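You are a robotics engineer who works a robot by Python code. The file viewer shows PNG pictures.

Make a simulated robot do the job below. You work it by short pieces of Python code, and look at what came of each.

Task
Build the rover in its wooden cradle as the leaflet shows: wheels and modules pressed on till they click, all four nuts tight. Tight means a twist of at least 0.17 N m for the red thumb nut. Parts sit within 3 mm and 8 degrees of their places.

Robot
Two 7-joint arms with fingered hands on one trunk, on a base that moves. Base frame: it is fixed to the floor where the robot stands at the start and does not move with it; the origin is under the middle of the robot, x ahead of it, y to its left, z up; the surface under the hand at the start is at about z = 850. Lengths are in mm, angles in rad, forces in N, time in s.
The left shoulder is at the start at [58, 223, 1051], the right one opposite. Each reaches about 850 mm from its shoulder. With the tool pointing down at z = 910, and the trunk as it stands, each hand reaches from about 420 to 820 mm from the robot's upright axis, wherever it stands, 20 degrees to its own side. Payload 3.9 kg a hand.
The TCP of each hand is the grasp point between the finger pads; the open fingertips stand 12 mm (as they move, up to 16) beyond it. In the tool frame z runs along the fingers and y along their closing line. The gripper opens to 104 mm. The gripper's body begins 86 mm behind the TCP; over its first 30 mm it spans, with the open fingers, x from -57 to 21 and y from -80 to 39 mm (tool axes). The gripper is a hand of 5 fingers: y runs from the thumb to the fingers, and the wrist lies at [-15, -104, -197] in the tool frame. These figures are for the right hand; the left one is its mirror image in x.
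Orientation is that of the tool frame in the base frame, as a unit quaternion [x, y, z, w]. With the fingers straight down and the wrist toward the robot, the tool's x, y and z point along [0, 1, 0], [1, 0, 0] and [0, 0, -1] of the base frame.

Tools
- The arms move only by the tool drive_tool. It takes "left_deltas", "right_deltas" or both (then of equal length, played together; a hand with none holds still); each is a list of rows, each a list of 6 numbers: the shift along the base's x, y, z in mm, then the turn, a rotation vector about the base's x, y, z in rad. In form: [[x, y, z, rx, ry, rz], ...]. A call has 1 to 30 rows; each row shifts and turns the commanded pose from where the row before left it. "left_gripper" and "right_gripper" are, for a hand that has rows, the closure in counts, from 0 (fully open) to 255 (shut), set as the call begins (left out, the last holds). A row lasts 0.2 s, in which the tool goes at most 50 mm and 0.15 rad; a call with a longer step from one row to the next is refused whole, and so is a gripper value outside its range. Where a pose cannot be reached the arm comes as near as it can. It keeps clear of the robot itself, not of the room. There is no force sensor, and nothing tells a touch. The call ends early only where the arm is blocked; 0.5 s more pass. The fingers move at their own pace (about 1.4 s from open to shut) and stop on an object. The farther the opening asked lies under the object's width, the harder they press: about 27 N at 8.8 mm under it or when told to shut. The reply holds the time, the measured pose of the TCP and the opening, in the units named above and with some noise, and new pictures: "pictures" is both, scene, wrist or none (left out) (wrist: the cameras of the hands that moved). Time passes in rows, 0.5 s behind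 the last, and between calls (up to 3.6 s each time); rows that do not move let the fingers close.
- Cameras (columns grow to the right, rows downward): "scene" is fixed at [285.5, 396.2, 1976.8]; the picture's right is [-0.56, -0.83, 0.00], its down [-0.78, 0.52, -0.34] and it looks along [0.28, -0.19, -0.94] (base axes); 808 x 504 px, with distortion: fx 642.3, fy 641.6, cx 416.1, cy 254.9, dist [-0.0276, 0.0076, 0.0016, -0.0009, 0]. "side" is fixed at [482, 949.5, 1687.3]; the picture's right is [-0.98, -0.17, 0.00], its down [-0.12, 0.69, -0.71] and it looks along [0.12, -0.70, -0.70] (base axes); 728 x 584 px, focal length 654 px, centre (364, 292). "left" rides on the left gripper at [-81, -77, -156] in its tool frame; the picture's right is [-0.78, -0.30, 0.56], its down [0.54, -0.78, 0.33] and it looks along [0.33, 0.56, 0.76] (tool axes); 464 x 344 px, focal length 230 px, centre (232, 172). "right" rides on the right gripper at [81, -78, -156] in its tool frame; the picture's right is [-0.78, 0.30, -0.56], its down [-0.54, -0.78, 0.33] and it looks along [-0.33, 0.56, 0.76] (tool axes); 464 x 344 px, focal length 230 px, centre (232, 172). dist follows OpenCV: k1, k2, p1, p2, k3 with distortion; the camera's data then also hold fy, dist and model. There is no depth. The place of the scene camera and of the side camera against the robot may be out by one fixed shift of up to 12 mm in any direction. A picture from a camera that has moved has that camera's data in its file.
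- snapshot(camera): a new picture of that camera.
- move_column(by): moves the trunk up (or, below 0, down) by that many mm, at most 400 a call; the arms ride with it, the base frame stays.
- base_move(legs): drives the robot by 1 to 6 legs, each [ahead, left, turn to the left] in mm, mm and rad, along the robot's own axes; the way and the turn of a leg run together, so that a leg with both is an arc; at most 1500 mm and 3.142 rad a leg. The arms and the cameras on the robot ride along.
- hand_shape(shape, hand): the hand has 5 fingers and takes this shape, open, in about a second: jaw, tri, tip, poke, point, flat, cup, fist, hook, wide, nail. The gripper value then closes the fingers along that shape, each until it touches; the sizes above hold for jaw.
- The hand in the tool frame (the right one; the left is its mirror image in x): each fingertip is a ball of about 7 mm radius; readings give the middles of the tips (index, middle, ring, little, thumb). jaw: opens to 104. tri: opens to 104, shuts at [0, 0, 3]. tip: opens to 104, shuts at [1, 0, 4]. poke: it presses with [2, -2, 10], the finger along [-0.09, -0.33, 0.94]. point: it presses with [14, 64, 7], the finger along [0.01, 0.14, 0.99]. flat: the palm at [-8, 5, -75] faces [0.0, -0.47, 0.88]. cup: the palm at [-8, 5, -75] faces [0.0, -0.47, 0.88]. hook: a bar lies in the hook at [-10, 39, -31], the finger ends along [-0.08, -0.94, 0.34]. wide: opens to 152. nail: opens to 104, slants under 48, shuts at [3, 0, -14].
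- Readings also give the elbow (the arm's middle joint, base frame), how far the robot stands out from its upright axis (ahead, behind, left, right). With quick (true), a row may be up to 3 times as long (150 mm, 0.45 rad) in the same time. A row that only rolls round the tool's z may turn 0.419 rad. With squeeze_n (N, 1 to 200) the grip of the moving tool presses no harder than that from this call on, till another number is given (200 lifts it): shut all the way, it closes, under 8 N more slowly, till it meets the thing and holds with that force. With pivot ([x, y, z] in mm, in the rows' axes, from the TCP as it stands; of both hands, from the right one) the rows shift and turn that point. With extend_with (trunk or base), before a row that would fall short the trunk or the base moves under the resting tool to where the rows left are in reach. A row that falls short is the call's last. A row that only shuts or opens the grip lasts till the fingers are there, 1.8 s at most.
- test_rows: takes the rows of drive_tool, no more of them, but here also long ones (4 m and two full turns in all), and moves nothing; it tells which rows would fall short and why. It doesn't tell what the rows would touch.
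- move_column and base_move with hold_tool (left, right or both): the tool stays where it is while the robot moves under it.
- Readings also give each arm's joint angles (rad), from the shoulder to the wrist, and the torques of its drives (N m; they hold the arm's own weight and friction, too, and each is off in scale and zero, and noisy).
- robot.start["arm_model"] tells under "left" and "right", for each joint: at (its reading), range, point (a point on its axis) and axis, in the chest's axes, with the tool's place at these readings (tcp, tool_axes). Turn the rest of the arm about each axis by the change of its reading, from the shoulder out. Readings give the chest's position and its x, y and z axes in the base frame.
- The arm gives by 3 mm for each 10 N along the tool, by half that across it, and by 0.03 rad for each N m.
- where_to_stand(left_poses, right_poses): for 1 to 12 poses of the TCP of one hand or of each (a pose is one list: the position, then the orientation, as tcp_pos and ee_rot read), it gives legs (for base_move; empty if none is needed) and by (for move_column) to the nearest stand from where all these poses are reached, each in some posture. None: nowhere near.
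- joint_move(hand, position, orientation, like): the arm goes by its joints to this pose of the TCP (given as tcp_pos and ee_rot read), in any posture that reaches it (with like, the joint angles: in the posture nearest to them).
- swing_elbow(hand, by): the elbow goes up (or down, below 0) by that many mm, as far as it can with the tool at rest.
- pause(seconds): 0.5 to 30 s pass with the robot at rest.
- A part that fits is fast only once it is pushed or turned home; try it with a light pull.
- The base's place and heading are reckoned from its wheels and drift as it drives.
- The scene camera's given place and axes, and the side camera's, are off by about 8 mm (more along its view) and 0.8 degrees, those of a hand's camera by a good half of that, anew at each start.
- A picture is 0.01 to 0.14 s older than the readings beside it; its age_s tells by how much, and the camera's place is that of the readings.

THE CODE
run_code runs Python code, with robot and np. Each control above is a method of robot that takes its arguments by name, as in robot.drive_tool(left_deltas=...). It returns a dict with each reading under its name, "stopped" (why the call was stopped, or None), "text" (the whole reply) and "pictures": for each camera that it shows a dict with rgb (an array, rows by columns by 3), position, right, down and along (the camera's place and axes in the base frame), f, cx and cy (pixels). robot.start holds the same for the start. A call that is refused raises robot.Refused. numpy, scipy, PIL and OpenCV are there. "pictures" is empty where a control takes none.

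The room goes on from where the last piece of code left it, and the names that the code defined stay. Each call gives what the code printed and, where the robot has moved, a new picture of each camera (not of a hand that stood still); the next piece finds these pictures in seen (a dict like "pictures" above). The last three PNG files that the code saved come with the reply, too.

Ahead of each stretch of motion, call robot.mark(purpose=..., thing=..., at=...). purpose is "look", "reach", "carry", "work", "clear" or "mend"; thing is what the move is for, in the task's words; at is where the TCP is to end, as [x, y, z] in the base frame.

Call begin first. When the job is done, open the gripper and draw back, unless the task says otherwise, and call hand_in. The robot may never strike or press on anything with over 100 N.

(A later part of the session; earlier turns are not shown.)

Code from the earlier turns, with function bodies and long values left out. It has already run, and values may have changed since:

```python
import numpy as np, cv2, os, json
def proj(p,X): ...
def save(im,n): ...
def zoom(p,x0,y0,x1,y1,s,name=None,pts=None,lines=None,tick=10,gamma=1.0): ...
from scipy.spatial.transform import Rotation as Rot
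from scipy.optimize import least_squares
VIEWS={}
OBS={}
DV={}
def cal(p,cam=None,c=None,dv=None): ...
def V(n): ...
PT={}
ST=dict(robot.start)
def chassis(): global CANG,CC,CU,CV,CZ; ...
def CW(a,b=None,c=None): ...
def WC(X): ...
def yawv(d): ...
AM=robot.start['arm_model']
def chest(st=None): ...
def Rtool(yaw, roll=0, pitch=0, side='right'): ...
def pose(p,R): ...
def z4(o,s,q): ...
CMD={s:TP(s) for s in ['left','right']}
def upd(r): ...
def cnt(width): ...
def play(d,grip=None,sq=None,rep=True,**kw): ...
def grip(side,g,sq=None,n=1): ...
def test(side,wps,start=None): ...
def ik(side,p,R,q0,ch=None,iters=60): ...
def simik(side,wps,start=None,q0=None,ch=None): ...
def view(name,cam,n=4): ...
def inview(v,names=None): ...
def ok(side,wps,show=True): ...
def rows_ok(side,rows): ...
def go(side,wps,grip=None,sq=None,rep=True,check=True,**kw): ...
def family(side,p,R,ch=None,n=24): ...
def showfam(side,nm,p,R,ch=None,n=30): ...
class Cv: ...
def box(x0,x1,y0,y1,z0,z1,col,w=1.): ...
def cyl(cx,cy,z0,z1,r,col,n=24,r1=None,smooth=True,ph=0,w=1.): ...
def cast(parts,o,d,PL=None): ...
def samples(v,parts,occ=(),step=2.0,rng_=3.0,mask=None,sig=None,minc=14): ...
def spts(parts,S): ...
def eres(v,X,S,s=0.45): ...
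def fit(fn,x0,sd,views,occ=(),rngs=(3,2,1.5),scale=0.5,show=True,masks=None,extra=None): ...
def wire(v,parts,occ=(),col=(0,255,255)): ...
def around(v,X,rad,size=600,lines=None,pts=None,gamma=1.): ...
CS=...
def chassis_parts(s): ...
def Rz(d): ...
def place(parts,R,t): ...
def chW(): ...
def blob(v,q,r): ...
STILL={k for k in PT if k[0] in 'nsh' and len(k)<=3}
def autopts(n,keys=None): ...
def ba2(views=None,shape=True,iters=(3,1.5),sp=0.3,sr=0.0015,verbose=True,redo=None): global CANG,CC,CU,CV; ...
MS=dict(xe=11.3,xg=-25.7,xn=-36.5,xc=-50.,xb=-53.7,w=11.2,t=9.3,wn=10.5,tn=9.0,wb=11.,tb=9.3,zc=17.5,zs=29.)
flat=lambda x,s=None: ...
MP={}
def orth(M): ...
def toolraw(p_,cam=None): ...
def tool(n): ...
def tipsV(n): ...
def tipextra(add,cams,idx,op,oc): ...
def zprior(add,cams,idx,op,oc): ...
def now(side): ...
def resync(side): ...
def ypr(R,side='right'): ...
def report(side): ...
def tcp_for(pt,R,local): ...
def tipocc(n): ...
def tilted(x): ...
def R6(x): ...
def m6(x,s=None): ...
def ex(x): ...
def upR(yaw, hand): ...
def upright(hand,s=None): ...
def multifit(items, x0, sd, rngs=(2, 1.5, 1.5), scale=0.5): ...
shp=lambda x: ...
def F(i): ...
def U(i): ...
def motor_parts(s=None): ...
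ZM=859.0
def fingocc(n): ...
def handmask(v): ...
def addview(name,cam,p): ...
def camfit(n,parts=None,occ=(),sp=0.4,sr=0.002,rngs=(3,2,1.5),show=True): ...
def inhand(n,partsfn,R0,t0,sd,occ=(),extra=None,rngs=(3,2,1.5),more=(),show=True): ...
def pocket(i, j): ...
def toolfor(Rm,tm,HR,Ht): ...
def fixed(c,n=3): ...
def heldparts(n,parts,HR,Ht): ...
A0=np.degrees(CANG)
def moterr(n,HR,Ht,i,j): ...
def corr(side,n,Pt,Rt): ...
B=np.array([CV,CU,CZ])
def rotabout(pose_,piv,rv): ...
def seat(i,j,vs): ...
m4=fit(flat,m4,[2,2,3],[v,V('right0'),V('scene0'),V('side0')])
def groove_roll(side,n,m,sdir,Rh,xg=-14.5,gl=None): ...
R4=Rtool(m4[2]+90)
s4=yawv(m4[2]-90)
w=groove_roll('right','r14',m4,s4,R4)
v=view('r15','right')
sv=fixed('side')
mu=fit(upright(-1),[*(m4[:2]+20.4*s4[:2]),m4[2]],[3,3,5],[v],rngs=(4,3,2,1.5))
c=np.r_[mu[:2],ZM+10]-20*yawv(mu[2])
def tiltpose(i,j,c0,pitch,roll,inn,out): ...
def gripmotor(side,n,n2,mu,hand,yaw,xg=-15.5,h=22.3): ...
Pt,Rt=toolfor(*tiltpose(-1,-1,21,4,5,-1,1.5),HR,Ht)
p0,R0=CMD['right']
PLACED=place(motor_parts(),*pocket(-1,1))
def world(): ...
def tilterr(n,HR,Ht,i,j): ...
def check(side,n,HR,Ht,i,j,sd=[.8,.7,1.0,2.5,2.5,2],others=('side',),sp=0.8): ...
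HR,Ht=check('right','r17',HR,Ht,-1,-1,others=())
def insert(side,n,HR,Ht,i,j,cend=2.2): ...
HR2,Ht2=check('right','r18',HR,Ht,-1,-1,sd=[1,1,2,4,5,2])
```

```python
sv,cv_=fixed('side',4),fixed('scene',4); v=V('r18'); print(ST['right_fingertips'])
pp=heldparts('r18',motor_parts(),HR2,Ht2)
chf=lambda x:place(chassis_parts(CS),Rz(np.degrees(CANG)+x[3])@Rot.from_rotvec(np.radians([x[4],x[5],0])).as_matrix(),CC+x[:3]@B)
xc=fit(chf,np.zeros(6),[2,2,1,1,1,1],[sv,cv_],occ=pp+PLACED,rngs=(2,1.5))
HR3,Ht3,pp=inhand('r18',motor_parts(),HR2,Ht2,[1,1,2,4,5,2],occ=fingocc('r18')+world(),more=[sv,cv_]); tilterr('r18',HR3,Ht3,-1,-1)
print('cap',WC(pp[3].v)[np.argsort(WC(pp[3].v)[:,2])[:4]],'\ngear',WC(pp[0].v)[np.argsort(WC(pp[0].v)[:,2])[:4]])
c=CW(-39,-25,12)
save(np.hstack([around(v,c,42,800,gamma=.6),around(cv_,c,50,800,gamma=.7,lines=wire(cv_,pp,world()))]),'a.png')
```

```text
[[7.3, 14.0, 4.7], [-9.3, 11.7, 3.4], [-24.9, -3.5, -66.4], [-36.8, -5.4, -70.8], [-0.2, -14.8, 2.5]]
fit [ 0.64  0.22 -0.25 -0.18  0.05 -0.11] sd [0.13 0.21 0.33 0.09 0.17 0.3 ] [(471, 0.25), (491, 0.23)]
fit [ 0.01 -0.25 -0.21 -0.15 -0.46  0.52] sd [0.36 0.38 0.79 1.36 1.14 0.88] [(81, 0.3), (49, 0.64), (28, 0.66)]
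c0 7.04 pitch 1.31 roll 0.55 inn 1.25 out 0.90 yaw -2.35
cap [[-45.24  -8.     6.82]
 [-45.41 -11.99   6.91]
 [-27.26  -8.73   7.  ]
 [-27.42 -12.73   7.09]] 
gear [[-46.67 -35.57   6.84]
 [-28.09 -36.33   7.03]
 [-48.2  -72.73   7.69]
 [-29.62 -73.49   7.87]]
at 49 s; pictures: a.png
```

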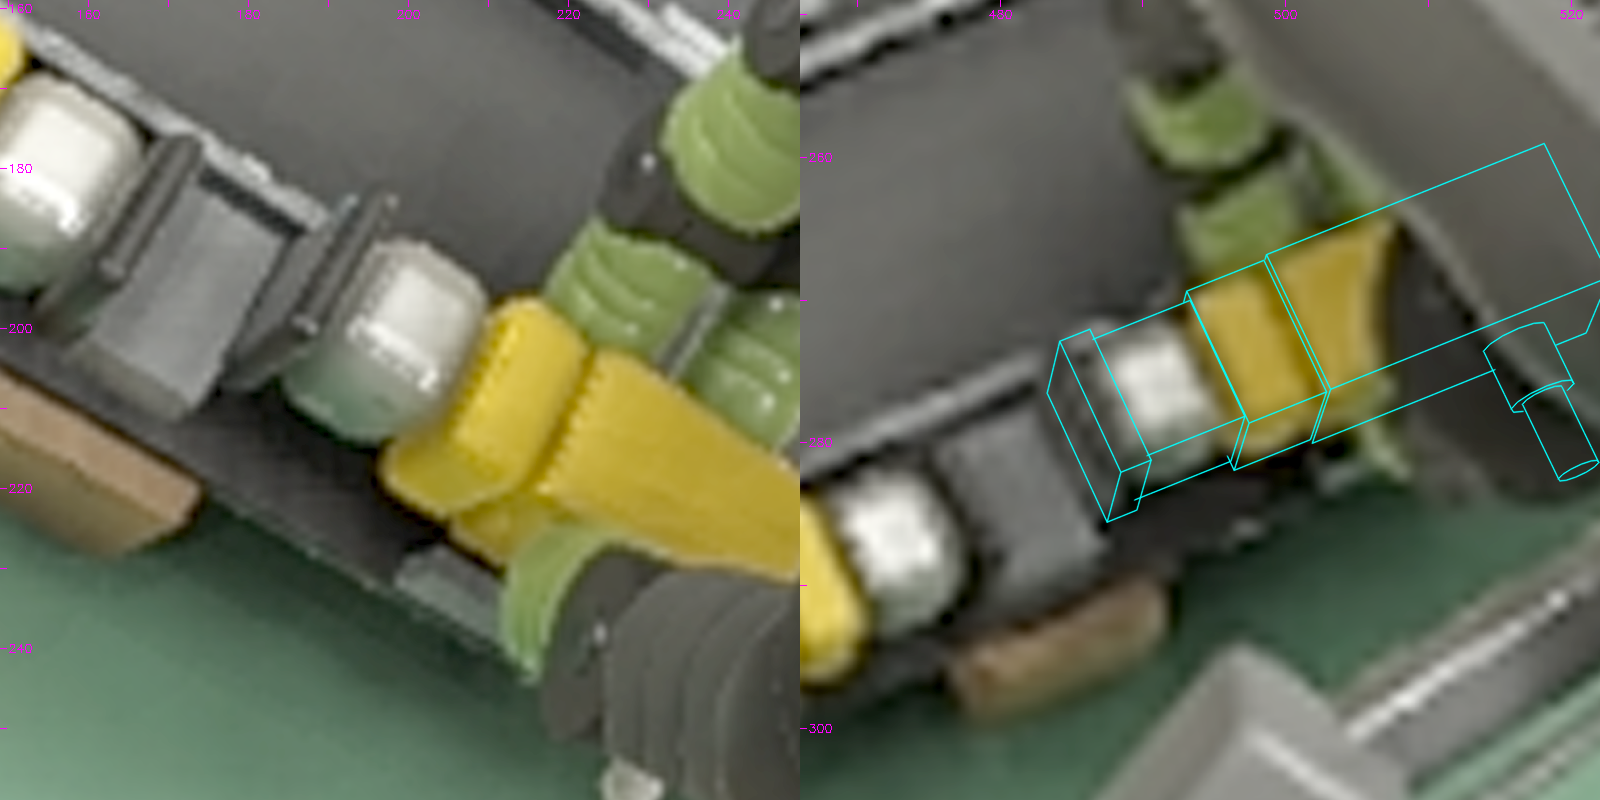

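```python
print(VIEWS['r17']['st']['right_fingertips'])
pc,Rc=CMD['right']; d=np.array([-1.2,1.6,0])@B; Rn=Rz(1.3)@Rc
go('right',[(pc+[0,0,5.5],Rc,1),(pc+d+[0,0,5.5],Rn,1.3),(pc+d,Rn,2)])
HR2,Ht2=check('right','r19',HR,Ht,-1,-1,sd=[1,1,2,4,5,2],others=('side','scene')); print(ST['right_fingertips'])
```

```text
[[8.2, 15.0, 3.9], [-8.6, 13.4, 4.8], [-24.9, -3.5, -66.4], [-36.8, -5.4, -70.8], [0.0, -14.0, 1.9]]
right t=50.0 at [517.44  81.82 911.64] err [2.84 0.64 5.37] rot err [-0.2  -0.09  0.14] read-cam [-0.74  0.78 -0.84] w 13.5 stop None
camfit r19 745 med 0.36 tool shift [-1.6  -0.66 -0.84]
c0 4.98 pitch -0.10 roll 0.52 inn 0.19 out -1.50 yaw 1.02
fit [ 0.21 -0.68 -0.52 -0.99 -2.22  1.35] sd [0.37 0.39 0.88 2.23 1.36 1.04] [(69, 0.37), (46, 0.47), (26, 0.63)]
c0 5.33 pitch 2.07 roll 1.63 inn 0.04 out -0.84 yaw -0.33
[[7.3, 14.0, 4.7], [-9.2, 12.9, 2.9], [-24.9, -3.5, -66.4], [-36.8, -5.4, -70.8], [-0.8, -15.0, 2.7]]
at 50 s; pictures: scene, side, a.png
```

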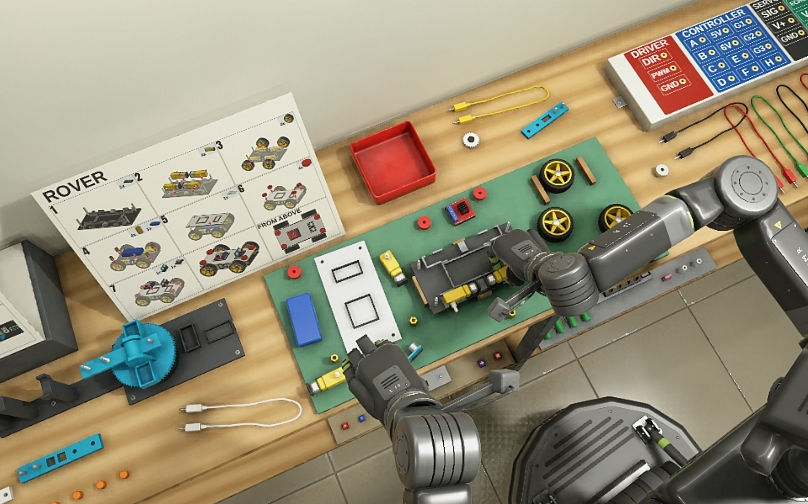

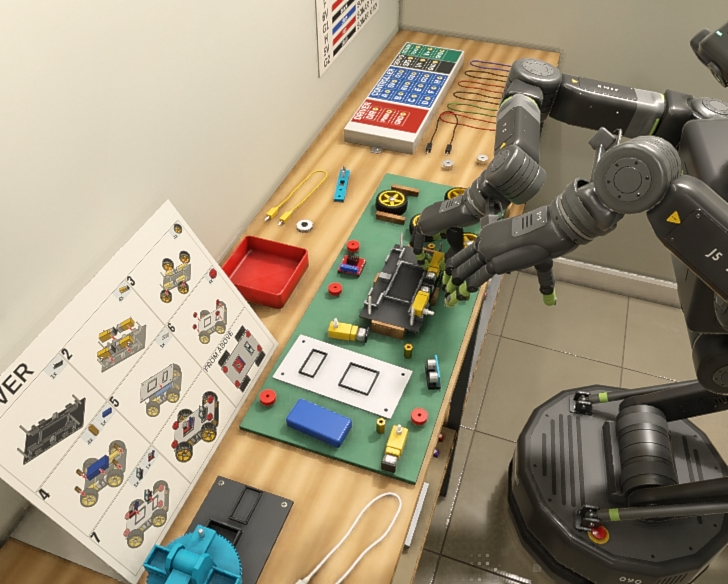

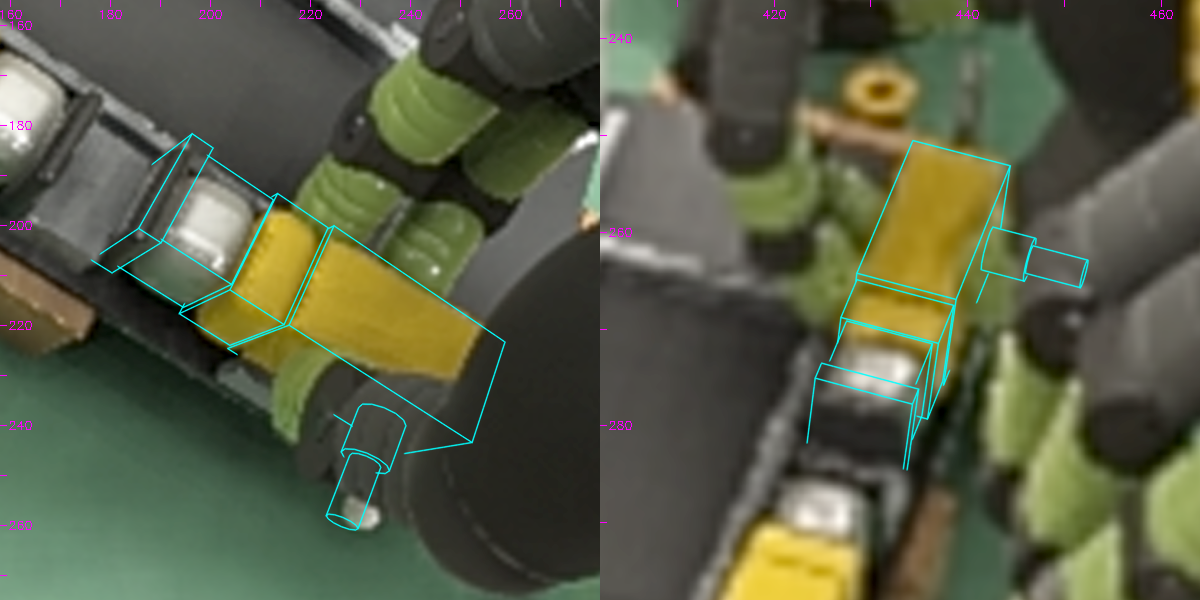

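```python
robot.mark(purpose="clear",thing="second motor",at=[517,80,950])
pc,Rc=CMD['right']
go('right',[(pc+[0,0,2.5],Rc,3),(pc+[0,0,4],Rc,1.5),(pc+[0,0,45],Rc,2)],grip=cnt(34),ease=False)
v=view('r20','right'); v=camfit('r20',occ=place(motor_parts(),*pocket(-1,-1))+PLACED,sp=0.8); sv,cv_=fixed('side'),fixed('scene')
pp=seat(-1,-1,[v,sv,cv_]); c=CW(-39,-30,12)
save(np.hstack([around(v,c,60,750,gamma=.7,lines=wire(v,pp,world())),around(sv,c,60,750,gamma=.7,lines=wire(sv,pp,world()))]),'a.png')
```

```text
right t=53.0 at [517.51  79.64 952.95] err [ 2.91 -1.54  1.68] rot err [-0.08 -0.01  0.14] read-cam [-2.31  0.16  0.05] w 33.6 stop None
camfit r20 779 med 0.28 tool shift [-1.53  0.57 -0.02]
fit [-0.45 -0.6  -1.35  0.93  1.67 -0.12] sd [0.42 0.41 0.8  0.99 1.49 0.76] [(123, 0.36), (78, 0.54), (50, 0.5)]
at 53 s; pictures: scene, right, side, a.png
```

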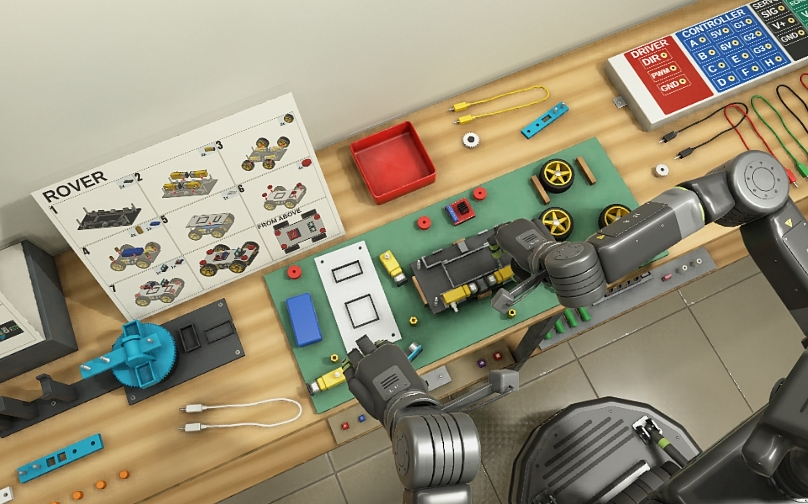

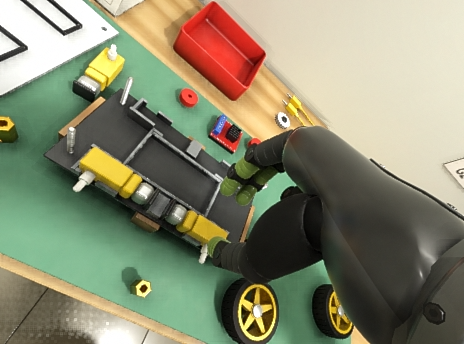

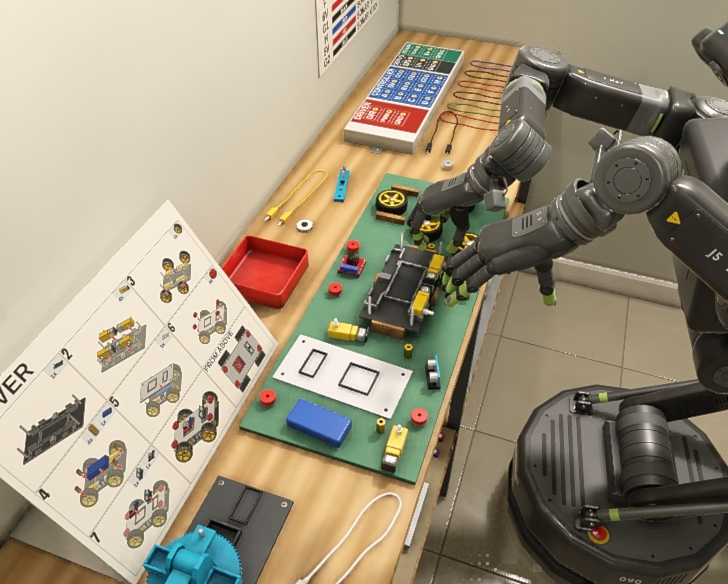

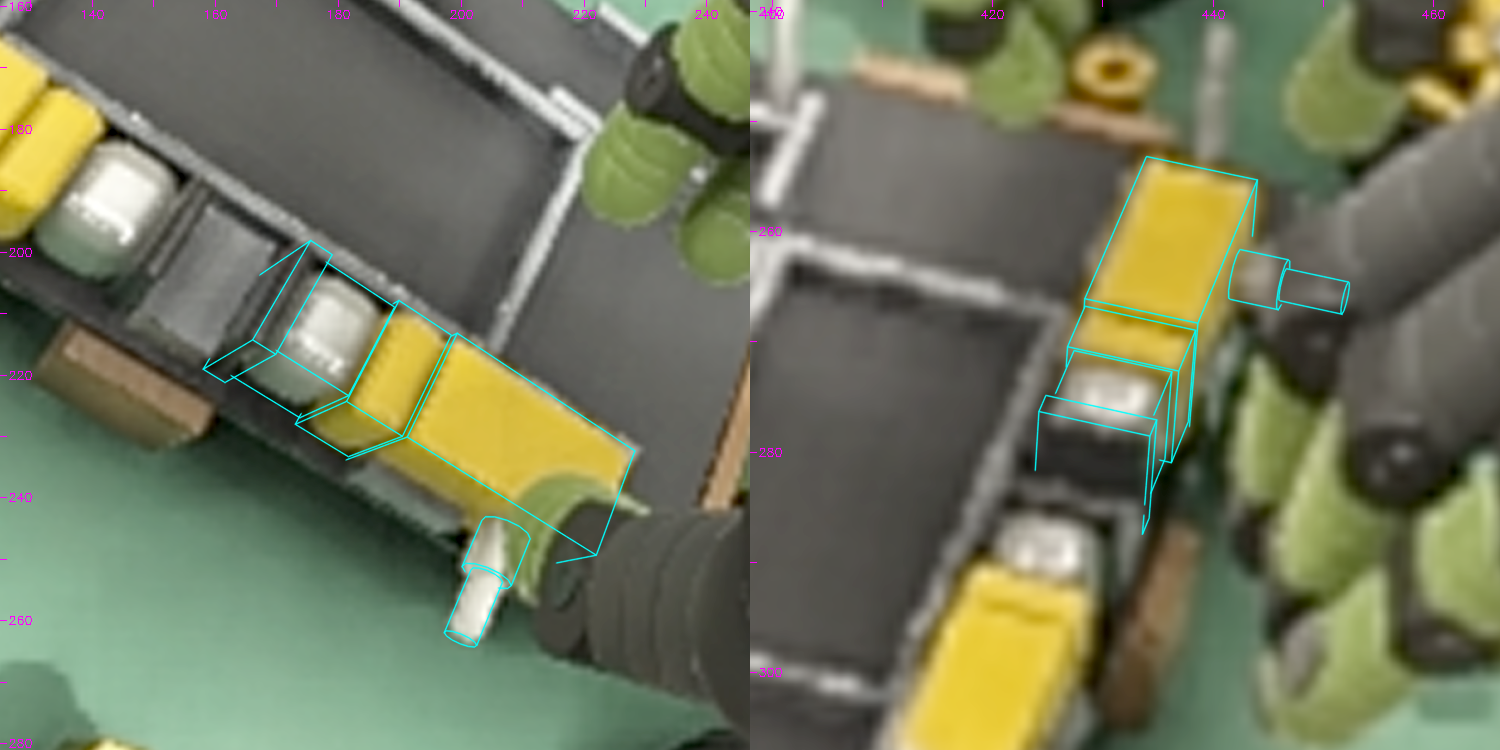

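```python
PLACED=PLACED+place(motor_parts(),*pocket(-1,-1))
c0_,Rc0=chest(robot.start)
def standch(x,y,h): R=Rz(h); return np.array([x,y,0])+R@c0_,R@Rc0
def best(side,p,R,ch,n=6):
    out=[]; lim=np.array(AM[side]['range'])
    for q0 in ([1.8,0.4,-1.5,1.4,1.9,-1.2,-0.5],[1.8,0.3,-1.5,1.6,0.8,-1.4,1.0],[2.3,0.3,-2.3,1.5,1.5,-0.9,0.5],[1.5,0.6,-1.2,1.6,1.5,-1.3,-2.0],[2.3,0.5,-2.2,1.8,2.4,-0.8,-2.0]):
        q,ep,er,pts=ik(side,p,R,q0,ch,50)
        if ep<1 and er<0.01 and q[5]<0: out.append((np.minimum(q-lim[:,0],lim[:,1]-q).min(),q,pts[3]))
    if not out: return 'NO'
    m,q,el=max(out,key=lambda a:a[0]); return 'm%.2f %s el z %d'%(m,np.round(q,1),el[2])
L=lambda y,r=0:Rtool(y,r,0,'left')
POS=[('R m2','right',[662,232,893],Rtool(88.5)),('L m2','left',[662,232,893],L(88.5)),('L m1 172','left',[528,425,893],L(172)),('L m1 -8','left',[528,425,893],L(-8)),('L FL','left',CW(39,45,22),L(A0)),('L FR','left',CW(39,-45,22),L(A0)),('R FR','right',CW(39,-45,22),Rtool(A0)),
('R nearR','right',CW(-85,-61,11),Rtool(A0+90,60)),('R nearL','right',CW(-85,61,11),Rtool(A0+90,60)),('R w1','right',PT['w1'],Rtool(20,-30)),('R w4','right',PT['w4'],Rtool(20,-30)),
('R farR50','right',CW(92,-61,11),Rtool(A0+90,-40)),('R farL50','right',CW(92,61,11),Rtool(A0+90,-40)),('L farL50','left',CW(92,61,11),L(A0-90,-40)),('L n1','left',PT['n1'],L(0))]
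for st_ in [(0,0,0),(50,100,0),(125,120,0)]:
    ch=standch(*st_); print('stand',st_)
    for nm,s,p,R in POS: print('   ',nm,best(s,p,R,ch))
```

```text
stand (0, 0, 0)
    R m2 NO
    L m2 m0.19 [ 2.1  0.1 -2.4  0.8  1.8 -1.6  2. ] el z 1147
    L m1 172 NO
    L m1 -8 m0.77 [ 1.9  1.4 -1.6  1.7  1.5 -1.   0.3] el z 1061
    L FL m0.81 [ 2.   0.7 -1.8  1.7  1.3 -1.1  0.9] el z 1111
    L FR m0.79 [ 2.   0.5 -1.8  1.7  1.2 -1.1  1.1] el z 1126
    R FR m0.42 [ 2.   0.  -1.8  1.3  1.3 -1.4  1.5] el z 1140
    R nearR m0.31 [ 2.4 -0.  -2.2  2.2  0.4 -1.1  1.1] el z 1231
    R nearL m0.29 [ 1.9 -0.1 -1.8  1.8  0.4 -1.2  0.5] el z 1094
    R w1 m0.41 [ 1.3  0.7 -1.1  2.1  1.1 -1.1  1.1] el z 949
    R w4 m0.52 [ 1.3  1.1 -1.   2.   1.5 -1.   0.6] el z 989
    R farR50 NO
    R farL50 NO
    L farL50 NO
    L n1 m0.72 [ 1.7  0.7 -1.4  0.8  1.4 -1.   0.1] el z 1045
stand (50, 100, 0)
    R m2 m0.23 [ 1.8 -0.2 -1.7  0.5  2.2 -1.2 -1. ] el z 1079
    L m2 m0.23 [ 2.2 -0.  -2.3  1.   1.9 -1.7  2.3] el z 1170
    L m1 172 m0.09 [ 2.2  0.6 -2.3  1.3  2.3 -1.9 -2.8] el z 1162
    L m1 -8 m0.41 [ 1.7  1.4 -1.4  2.1  1.3 -1.2  0.7] el z 1050
    L FL m0.72 [ 2.   0.5 -1.8  1.8  1.2 -1.2  1.2] el z 1131
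    L FR m0.66 [ 2.   0.3 -1.8  1.7  1.2 -1.2  1.4] el z 1143
    R FR m0.59 [ 2.1  0.4 -1.8  1.8  1.2 -1.4  1.6] el z 1143
    R nearR NO
    R nearL m0.28 [ 2.4 -0.1 -2.2  2.2  0.4 -1.2  1.2] el z 1240
    R w1 m0.21 [ 1.8  1.2 -1.6  2.3  1.4 -0.7  1. ] el z 1056
    R w4 m0.48 [ 1.4  1.5 -1.3  2.   1.9 -0.9  0.3] el z 1040
    R farR50 NO
    R farL50 NO
    L farL50 NO
    L n1 m0.89 [ 1.7  0.8 -1.4  1.3  1.2 -1.1  0.6] el z 1040
stand (125, 120, 0)
    R m2 m0.54 [ 1.8  0.1 -1.5  1.2  1.9 -1.1 -0.5] el z 1061
    L m2 m0.26 [ 2.3  0.  -2.3  1.4  2.  -1.6  2.6] el z 1211
    L m1 172 m0.20 [ 2.3  0.8 -2.3  1.7  2.3 -1.8 -2.6] el z 1179
    L m1 -8 m0.13 [ 2.   1.5 -1.7  2.4  1.2 -1.2  0.8] el z 1057
    L FL m0.47 [ 2.1  0.5 -1.7  2.   1.2 -1.3  1.5] el z 1140
    L FR m0.61 [ 2.1  0.2 -1.7  1.9  1.2 -1.4  1.6] el z 1153
    R FR m0.43 [ 2.1  0.5 -1.7  2.1  1.2 -1.5  1.8] el z 1147
    R nearR NO
    R nearL m0.07 [ 1.1  0.1 -1.4  2.4 -0.  -1.8 -0.1] el z 863
    R w1 NO
    R w4 m0.29 [ 1.5  1.7 -1.3  2.2  2.  -0.8  0.1] el z 1064
    R farR50 m0.39 [ 1.6  0.4 -1.4  0.9  2.4 -1.6 -0.6] el z 1026
    R farL50 m0.40 [ 1.7  0.  -1.4  0.6  2.3 -1.6 -0.6] el z 1031
    L farL50 NO
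    L n1 m0.81 [ 1.9  0.9 -1.8  1.7  1.2 -1.1  0.9] el z 1085
at 53 s; pictures: none, as the robot has not moved
```

```python
robot.mark(purpose="reach",thing="third motor",at=[662,240,892])
pc,Rc=CMD['right']
go('right',[(np.array([530.,108,990]),Rtool(60))])
r=upd(robot.base_move(legs=[[125,120,0]])); print(r['stopped'],ST['robot x, y, heading'],ST['chest position'],ST['right_tcp_pos'],ST['left_tcp_pos'])
v=view('r21','right'); vl=view('l21','left')
zoom(v,0,0,464,344,2.2,'a.png',pts=inview(v,sorted(STILL)),lines=wire(v,world())); zoom(vl,0,0,464,344,2.2,'b.png',pts=inview(vl,sorted(STILL)),lines=wire(vl,world()));
```

```text
right t=55.6 at [530.51 109.67 992.55] err [0.51 1.67 2.55] rot err [ 0.27 -0.11  0.3 ] read-cam [-0.91 -2.87 -0.15] w 33.6 stop None
None [124.0, 121.4, 0.001] [142.0, 122.5, 1057.8] [652.1, 227.6, 991.5] [545.1, 472.9, 1119.3]
at 58 s; pictures: scene, right, left, side, a.png, b.png
```

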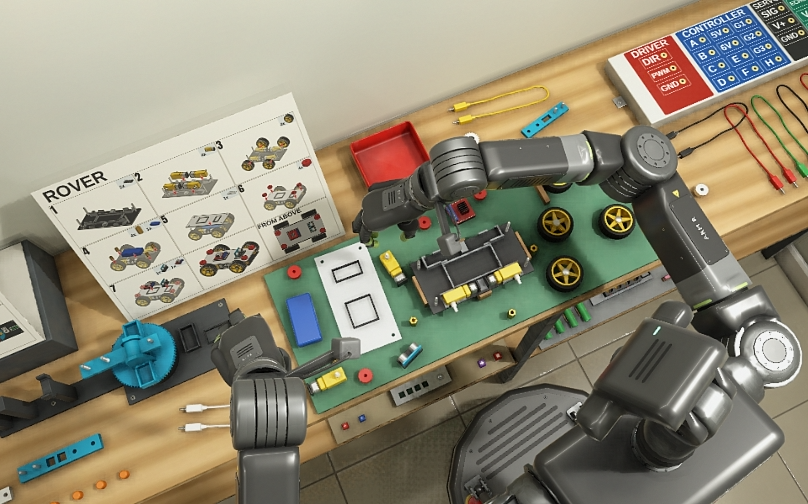

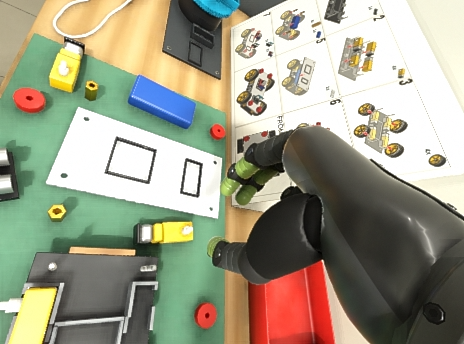

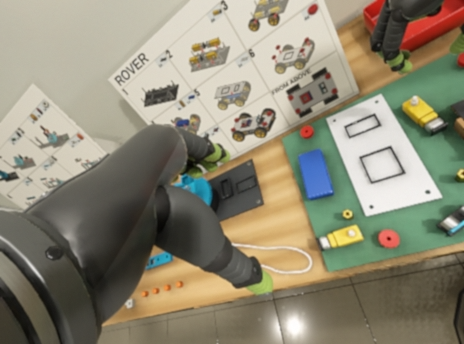

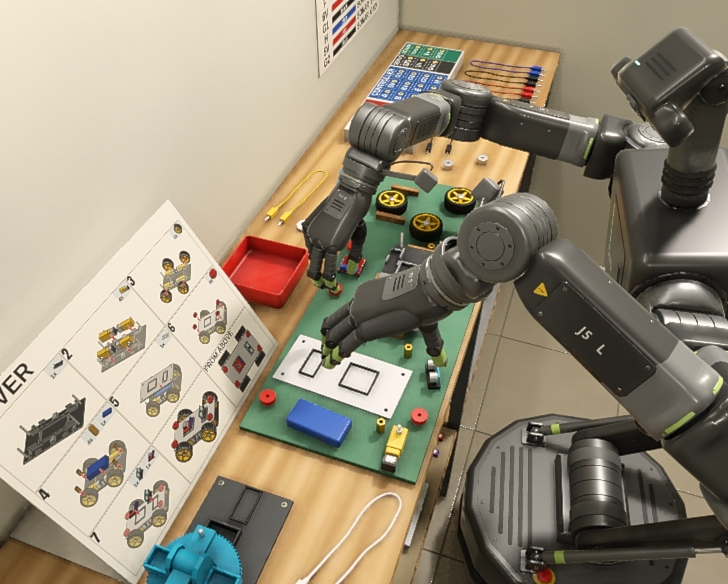

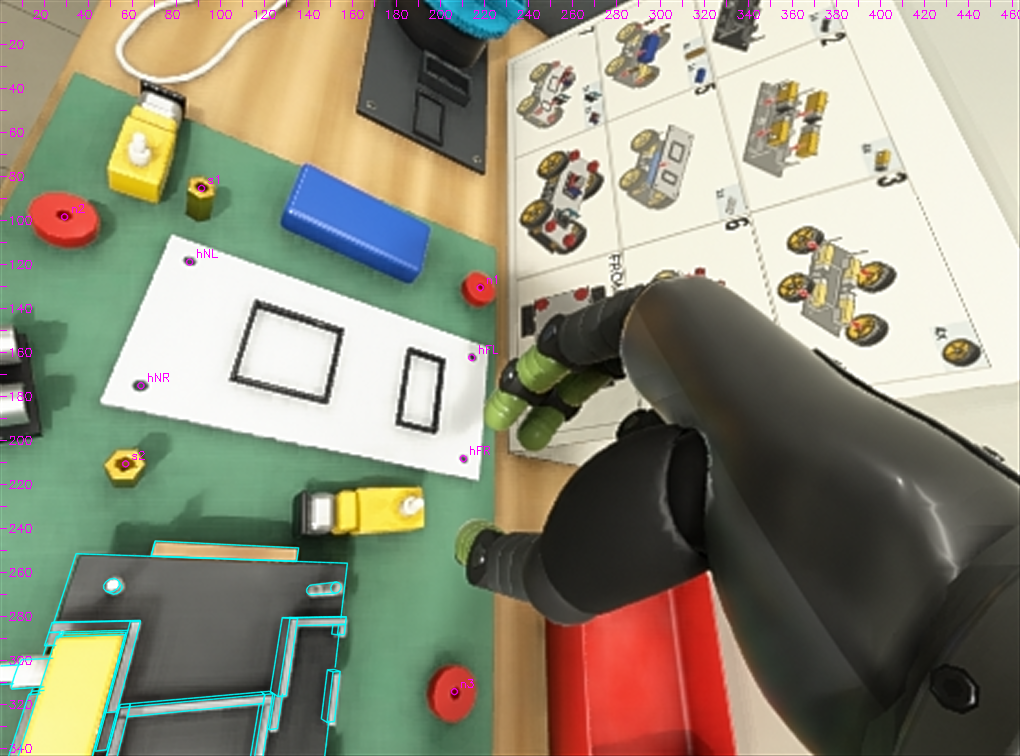

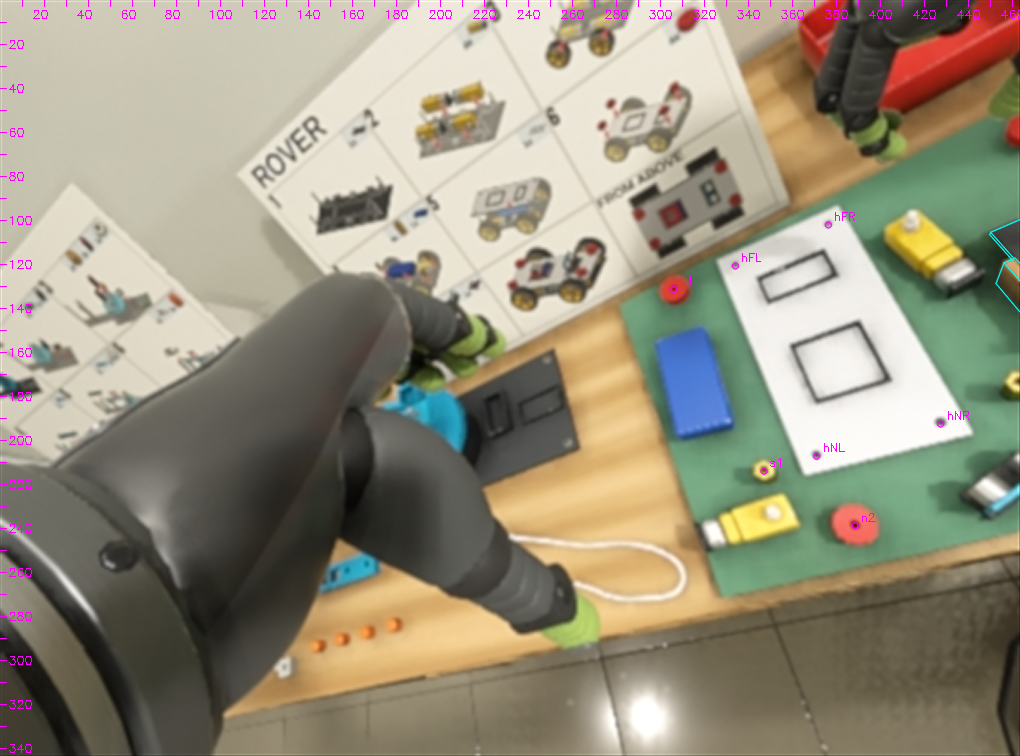

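```python
def ptfit(n,keys=None,sp=1.0,sr=0.003,edges=True,occ=()):
    """view correction from loose-part holes (and chassis edges)"""
    autopts(n,keys); ks=[k for k in OBS[n] if k in STILL]; s_=np.array([sp]*3+[sr]*3); y=DV.get(n,np.zeros(6))/s_
    for rg in (2.5,1.5):
        S=samples(cal(VIEWS[n],dv=y*s_),chW(),list(occ)+PLACED,rng_=rg) if edges else None
        X=spts(chW(),S) if S and len(S['K'])>20 else None
        def f(y):
            v=cal(VIEWS[n],dv=y*s_); r=[y]
            if ks: e=(proj(v,[PT[k] for k in ks])-np.array([OBS[n][k] for k in ks])).ravel()/0.3; r.append(np.sign(e)*np.sqrt(4*np.log1p(e*e/4)))
            if X is not None: r.append(0.35*eres(v,X,S))
            return np.concatenate(r)
        y=least_squares(f,y,method='lm').x
    DV[n]=y*s_; v=V(n); print('ptfit',n,ks,'edges',0 if X is None else len(X),'shift',tool(n)[0]-toolraw(VIEWS[n])[0],'rms',np.sqrt(np.mean((proj(v,[PT[k] for k in ks])-np.array([OBS[n][k] for k in ks]))**2)).round(2) if ks else '')
    return v
v=ptfit('r21'); vl=ptfit('l21')
for s,n in(('right','r21'),('left','l21')): CMD[s]=(tool(n)[0],CMD[s][1]); print(s,CMD[s][0],ypr(tool(n)[1]))
m2=fit(flat,MP['m2'],[2,2,3],[v,V('r7'),V('r8')],occ=chW()); m1=fit(flat,MP['m1'],[2,2,3],[v,vl,V('scene0'),V('side0')])
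print(PT['dFR'],PT['dNR'],PT['s1'],PT['n2'],PT['matNL'],PT['matFL'])
im=zoom(v,225,0,464,175,6,tick=0); save(np.ascontiguousarray(np.rot90(im,1)),'a.png')
```

```text
ptfit r21 ['hFL', 'hFR', 'hNL', 'hNR', 'n1', 'n2', 'n3', 's1', 's2'] edges 553 shift [-0.28  0.48 -1.  ] rms 0.26
ptfit l21 ['hFL', 'hFR', 'hNL', 'hNR', 'n1', 'n2', 's1'] edges 0 shift [-0.43  0.29 -0.22] rms 0.08
right [653.07 229.09 991.08] [60.07 -0.28 -0.18]
left [ 545.51  473.06 1117.53] [ 0.21  0.03 -0.07]
fit [662.94 233.16  -2.  ] sd [0.14 0.1  0.27] [(122, 0.37), (151, 0.36), (153, 0.27)]
fit [530.69 417.54 -98.08] sd [0.12 0.16 0.37] [(154, 0.48), (97, 0.25), (94, 0.35), (129, 0.25)]
[720.32 248.06 864.1 ] [525.89 290.63 863.96] [558.47 406.77 883.07] [505.4  378.68 874.13] [497.44 479.94 857.96] [765.79 436.51 858.05]
at 58 s; pictures: a.png
```

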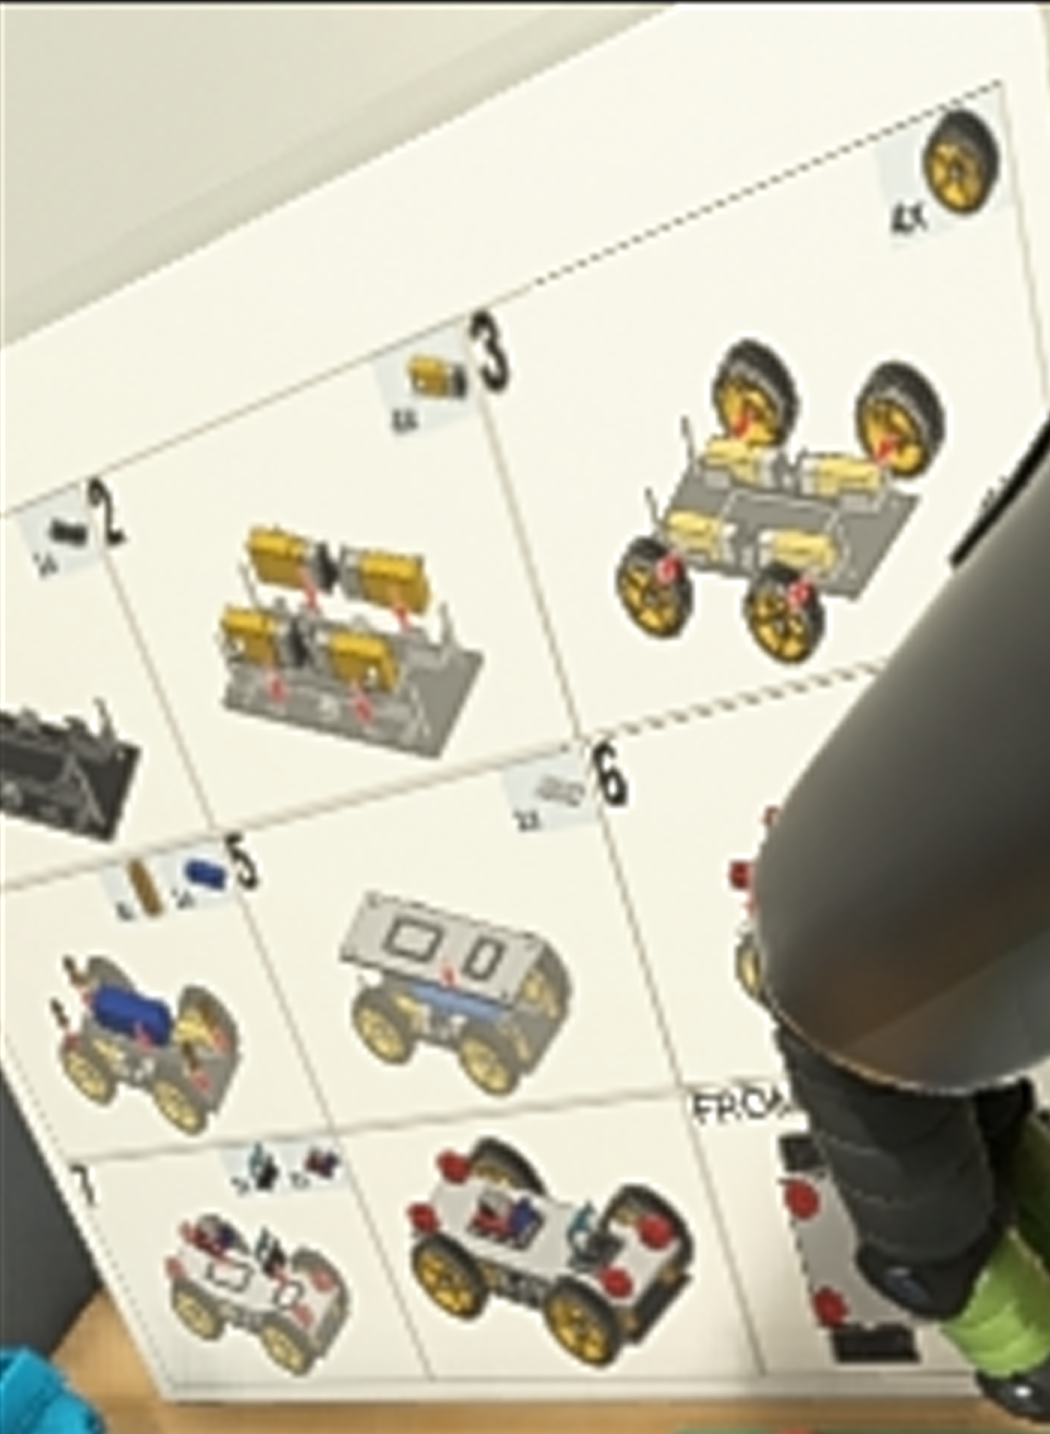

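```python
e=yawv(m2[2]); s=yawv(m2[2]+90); R2=Rtool(m2[2]+90); S=np.r_[m2[:2],ZM]
tips=np.array(ST['right_fingertips']); gl=(tips[0]+tips[1])/2; th=tips[4]; print(tips)
F=lambda xe,ys,h:tcp_for(S+xe*e+ys*s+[0,0,h],R2,gl)
robot.mark(purpose="reach",thing="third motor",at=F(-12,22.5,14).round().tolist())
go('right',[(F(-12,23,62),R2),(F(-12,22.5,42),R2,2)],v=30)
v=view('r22','right'); v=ptfit('r22'); off=CMD['right'][0]-tool('r22')[0]; print(off)
robot.mark(purpose="work",thing="third motor, slid clear of the deck",at=F(-12,5.5,14).round().tolist())
go('right',[(F(-12,22.5,22)+off,R2,2),(F(-12,22,14)+off,R2,1.5),(F(-12,5.5,14)+off,R2,3),(F(-11,10,16)+off,R2,1),(tcp_for(S-12*s-21*s+[0,0,33],R2,th)+off,R2,3)],v=12)
v=view('r23','right'); v=ptfit('r23')
m2b=fit(flat,[*(S-12*s)[:2],m2[2]-3],[4,4,8],[v],occ=chW(),rngs=(5,3,2,1.5))
save(around(v,S-12*s-15*e+[0,0,15],55,700,lines=wire(v,flat(m2b))),'a.png')
```

```text
[[  8.6  23.7   4.6]
 [ -7.9  23.6   3.9]
 [-24.8  -7.4 -56.3]
 [-35.2  -8.5 -62. ]
 [ -0.1 -24.7   3.4]]
right t=59.5 at [652.02 232.69 903.59] err [ 0.76  0.27 -1.66] rot err [ 0.19 -0.1   0.25] read-cam [-1.12 -0.49  1.61] w 33.6 stop None
ptfit r22 ['hNL', 'hNR', 'n2', 's1', 's2'] edges 740 shift [-0.69 -0.25  0.36] rms 0.32
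[-0.07 -0.02  1.3 ]
right t=62.3 at [662.12 224.82 896.76] err [-0.36 -0.03  0.06] rot err [ 0.31 -0.17  0.25] read-cam [-0.42 -1.62  1.54] w 33.9 stop None
ptfit r23 ['hNL', 'hNR', 'n2', 's1', 's2'] edges 760 shift [ 0.01 -0.35  1.01] rms 0.33
fit [662.1  221.69  -3.43] sd [0.17 0.17 0.62] [(145, 0.24)]
at 62 s; pictures: scene, right, side, a.png
```

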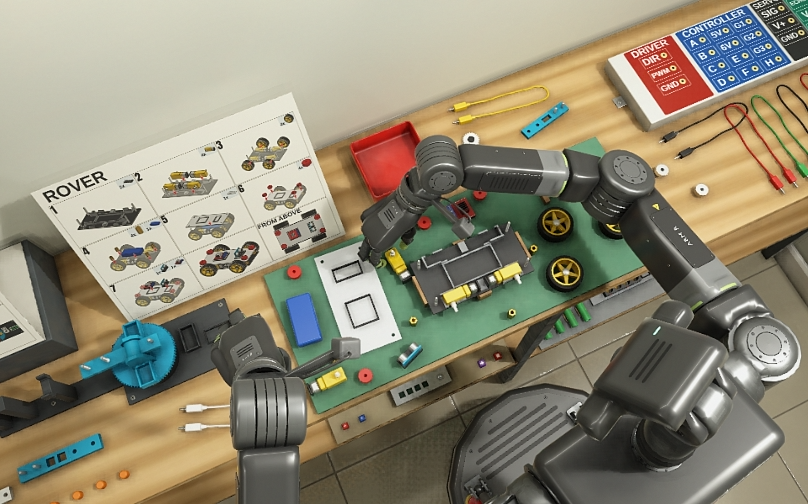

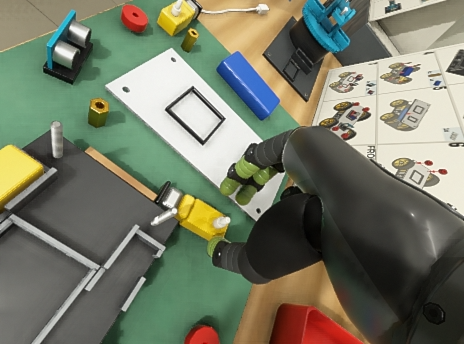

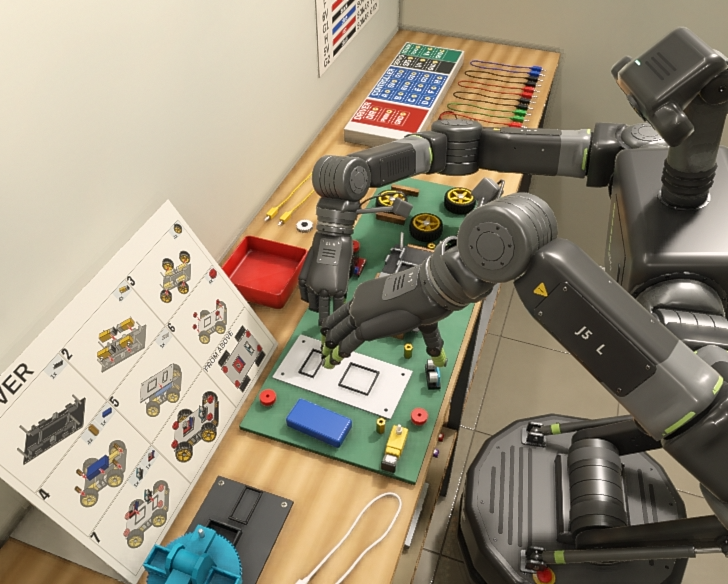

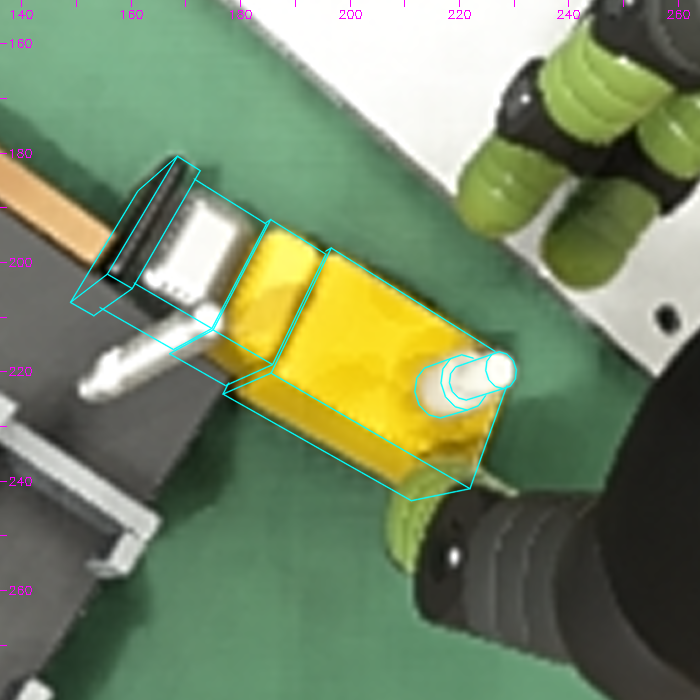

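```python
def thumb_roll(side,n,m,sdir,Rh,xg=-21.5):
    th=np.array(ST[side+'_fingertips'][4]); off=CMD[side][0]-tool(n)[0]; S=np.r_[m[:2],ZM]; e=yawv(m[2])
    T=lambda s_,h:tcp_for(S+(11.1+s_)*sdir+[0,0,h],Rh,th)+off
    w=[(T(-22,32.3),Rh,1.7)]+[(T(*q),Rh,1.4) for q in[(-13,35.3),(-4,36.8),(5,35.8),(13,33),(19,31.5)]]+[(T(21,38.5),Rh,1.3),(S+20.4*sdir+xg*e+[0,0,42]+off,Rh,3.3)]
    return w
s=yawv(m2b[2]+90); R2=Rtool(m2b[2]+90); w=thumb_roll('right','r23',m2b,s,R2)
robot.mark(purpose="work",thing="third motor, rolled onto its narrow side",at=w[-1][0].round().tolist())
go('right',w,v=14)
v=view('r24','right'); v=ptfit('r24')
mu=fit(upright(1),[*(m2b[:2]+20.4*s[:2]),m2b[2]],[3,3,5],[v],rngs=(4,3,2,1.5),occ=chW())
save(around(v,np.r_[mu[:2],ZM+10]-20*yawv(mu[2]),55,700,lines=wire(v,upright(1)(mu))),'a.png')
```

```text
right t=65.8 at [643.46 243.93 901.39] err [1.25 0.21 1.45] rot err [ 0.18 -0.1   0.42] read-cam [-1.86 -1.53 -1.09] w 33.8 stop None
ptfit r24 ['hNL', 'hNR', 'n2', 's1', 's2'] edges 743 shift [-0.78 -0.56 -1.33] rms 0.37
fit [663.23 241.96  -4.07] sd [0.17 0.25 0.61] [(128, 0.33)]
at 66 s; pictures: scene, right, side, a.png
```

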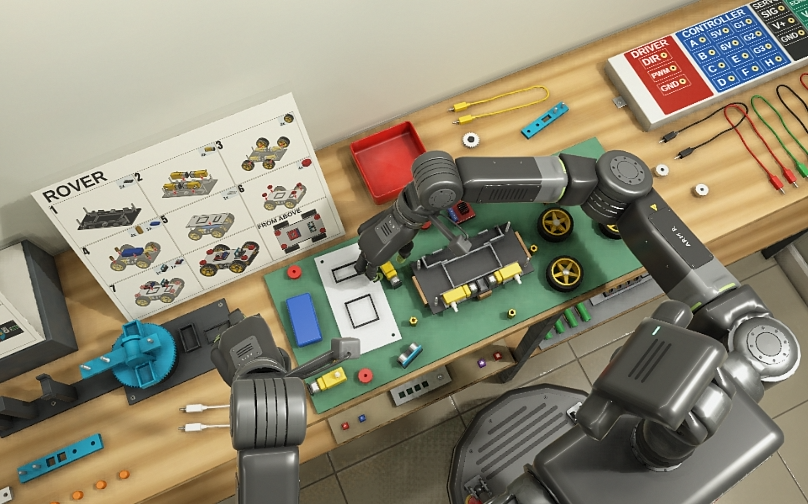

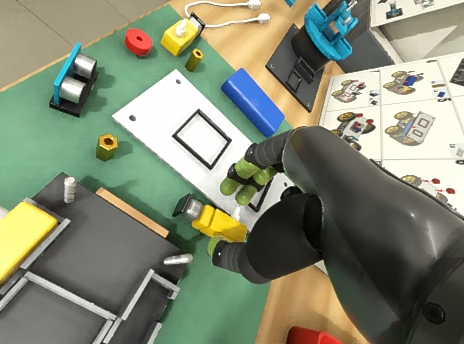

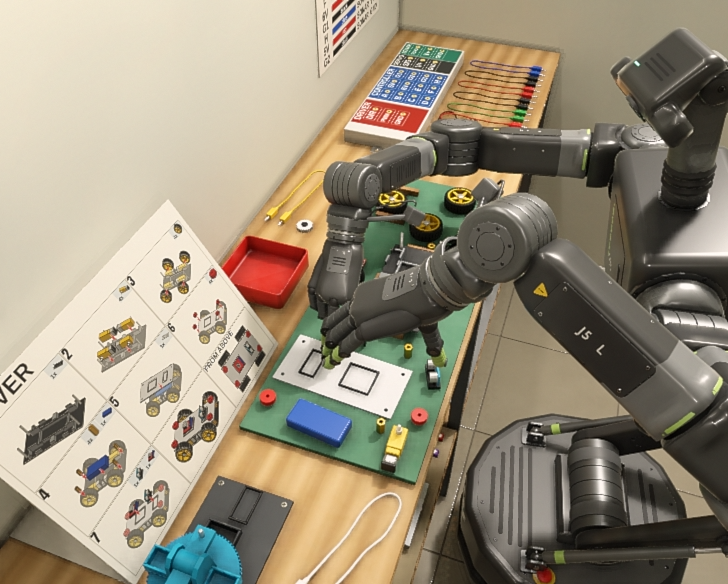

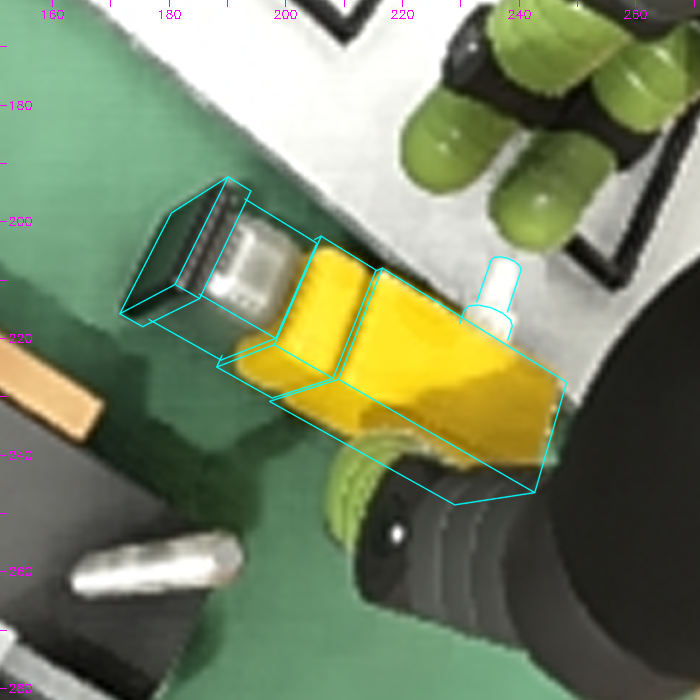

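```python
def gripmotor(side,n,n2,mu,hand,yaw,xg=-15.5,h=22.3):
    Rg=Rtool(yaw); G=np.r_[mu[:2],ZM+h]+xg*yawv(mu[2]); pc,Rc=corr(side,n,G,Rg)
    go(side,[(pc+[0,0,9],Rc,1.5),(pc-[0,0,0.5],Rc,2)],v=10,rep=False); grip(side,255,sq=18)
    v=view(n2,side); v=ptfit(n2); xm=fit(upright(hand),mu,[2,2,2],[v]); p,R=tool(n2); print(ST[side+'_fingertips'])
    return R.T@upR(xm[2],hand),R.T@(np.r_[xm[:2],ZM+MS['w']]-p)
robot.mark(purpose="reach",thing="third motor",at=[642,243,881])
HR,Ht=gripmotor('right','r24','r25',mu,1,mu[2]+90,xg=-21.5,h=21.7); print(HR,Ht)
Pt,Rt=toolfor(*tiltpose(1,-1,21,4,5,-1,1.5),HR,Ht); p0,R0=CMD['right']
robot.mark(purpose="carry",thing="third motor",at=toolfor(*pocket(1,-1),HR,Ht)[0].round().tolist())
go('right',[(p0+[0,0,40],R0,2),(p0+[0,-10,78],Rz(-12)@R0),(Pt+[8,25,32],Rz(10)@Rt),(Pt,Rt,2.5)])
HR,Ht=check('right','r26',HR,Ht,1,-1,others=('scene',))
```

```text
right t=68.9 at [640.76 244.96 880.63] err [-0.55  1.12  0.55] rot err [ 0.28 -0.16  0.39] read-cam [ 0.44 -1.86  0.57] w 13.2 stop None
ptfit r25 ['hNL', 's1'] edges 758 shift [ 0.85 -0.8  -0.03] rms 0.44
fit [663.87 242.69  -3.87] sd [0.2 1.  1.2] [(72, 0.37)]
[[8.6, 14.4, 4.2], [-8.4, 14.4, 4.0], [-24.2, -7.1, -60.9], [-35.5, -8.2, -66.4], [0.0, -13.8, 3.4]]
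[[-1.  0.  0.]
 [ 0. -0.  1.]
 [ 0.  1.  0.]] [-22.28   0.08  10.56]
right t=73.1 at [597.68  71.85 926.39] err [ 1.49 -1.08 -0.16] rot err [-0.45 -0.25  0.25] read-cam [-2.28 -0.75 -0.59] w 13.2 stop None
camfit r26 1141 med 0.23 tool shift [-0.96  0.43 -0.79]
c0 20.05 pitch 4.34 roll 4.70 inn -1.76 out 2.20 yaw 0.71
fit [-0.36  0.09 -0.41  0.47  0.03 -0.97] sd [0.35 0.51 0.78 1.96 1.45 1.33] [(60, 0.39), (30, 0.76)]
c0 20.49 pitch 4.28 roll 5.20 inn -1.74 out 2.51 yaw 1.66
at 73 s; pictures: scene, right, side, a.png
```

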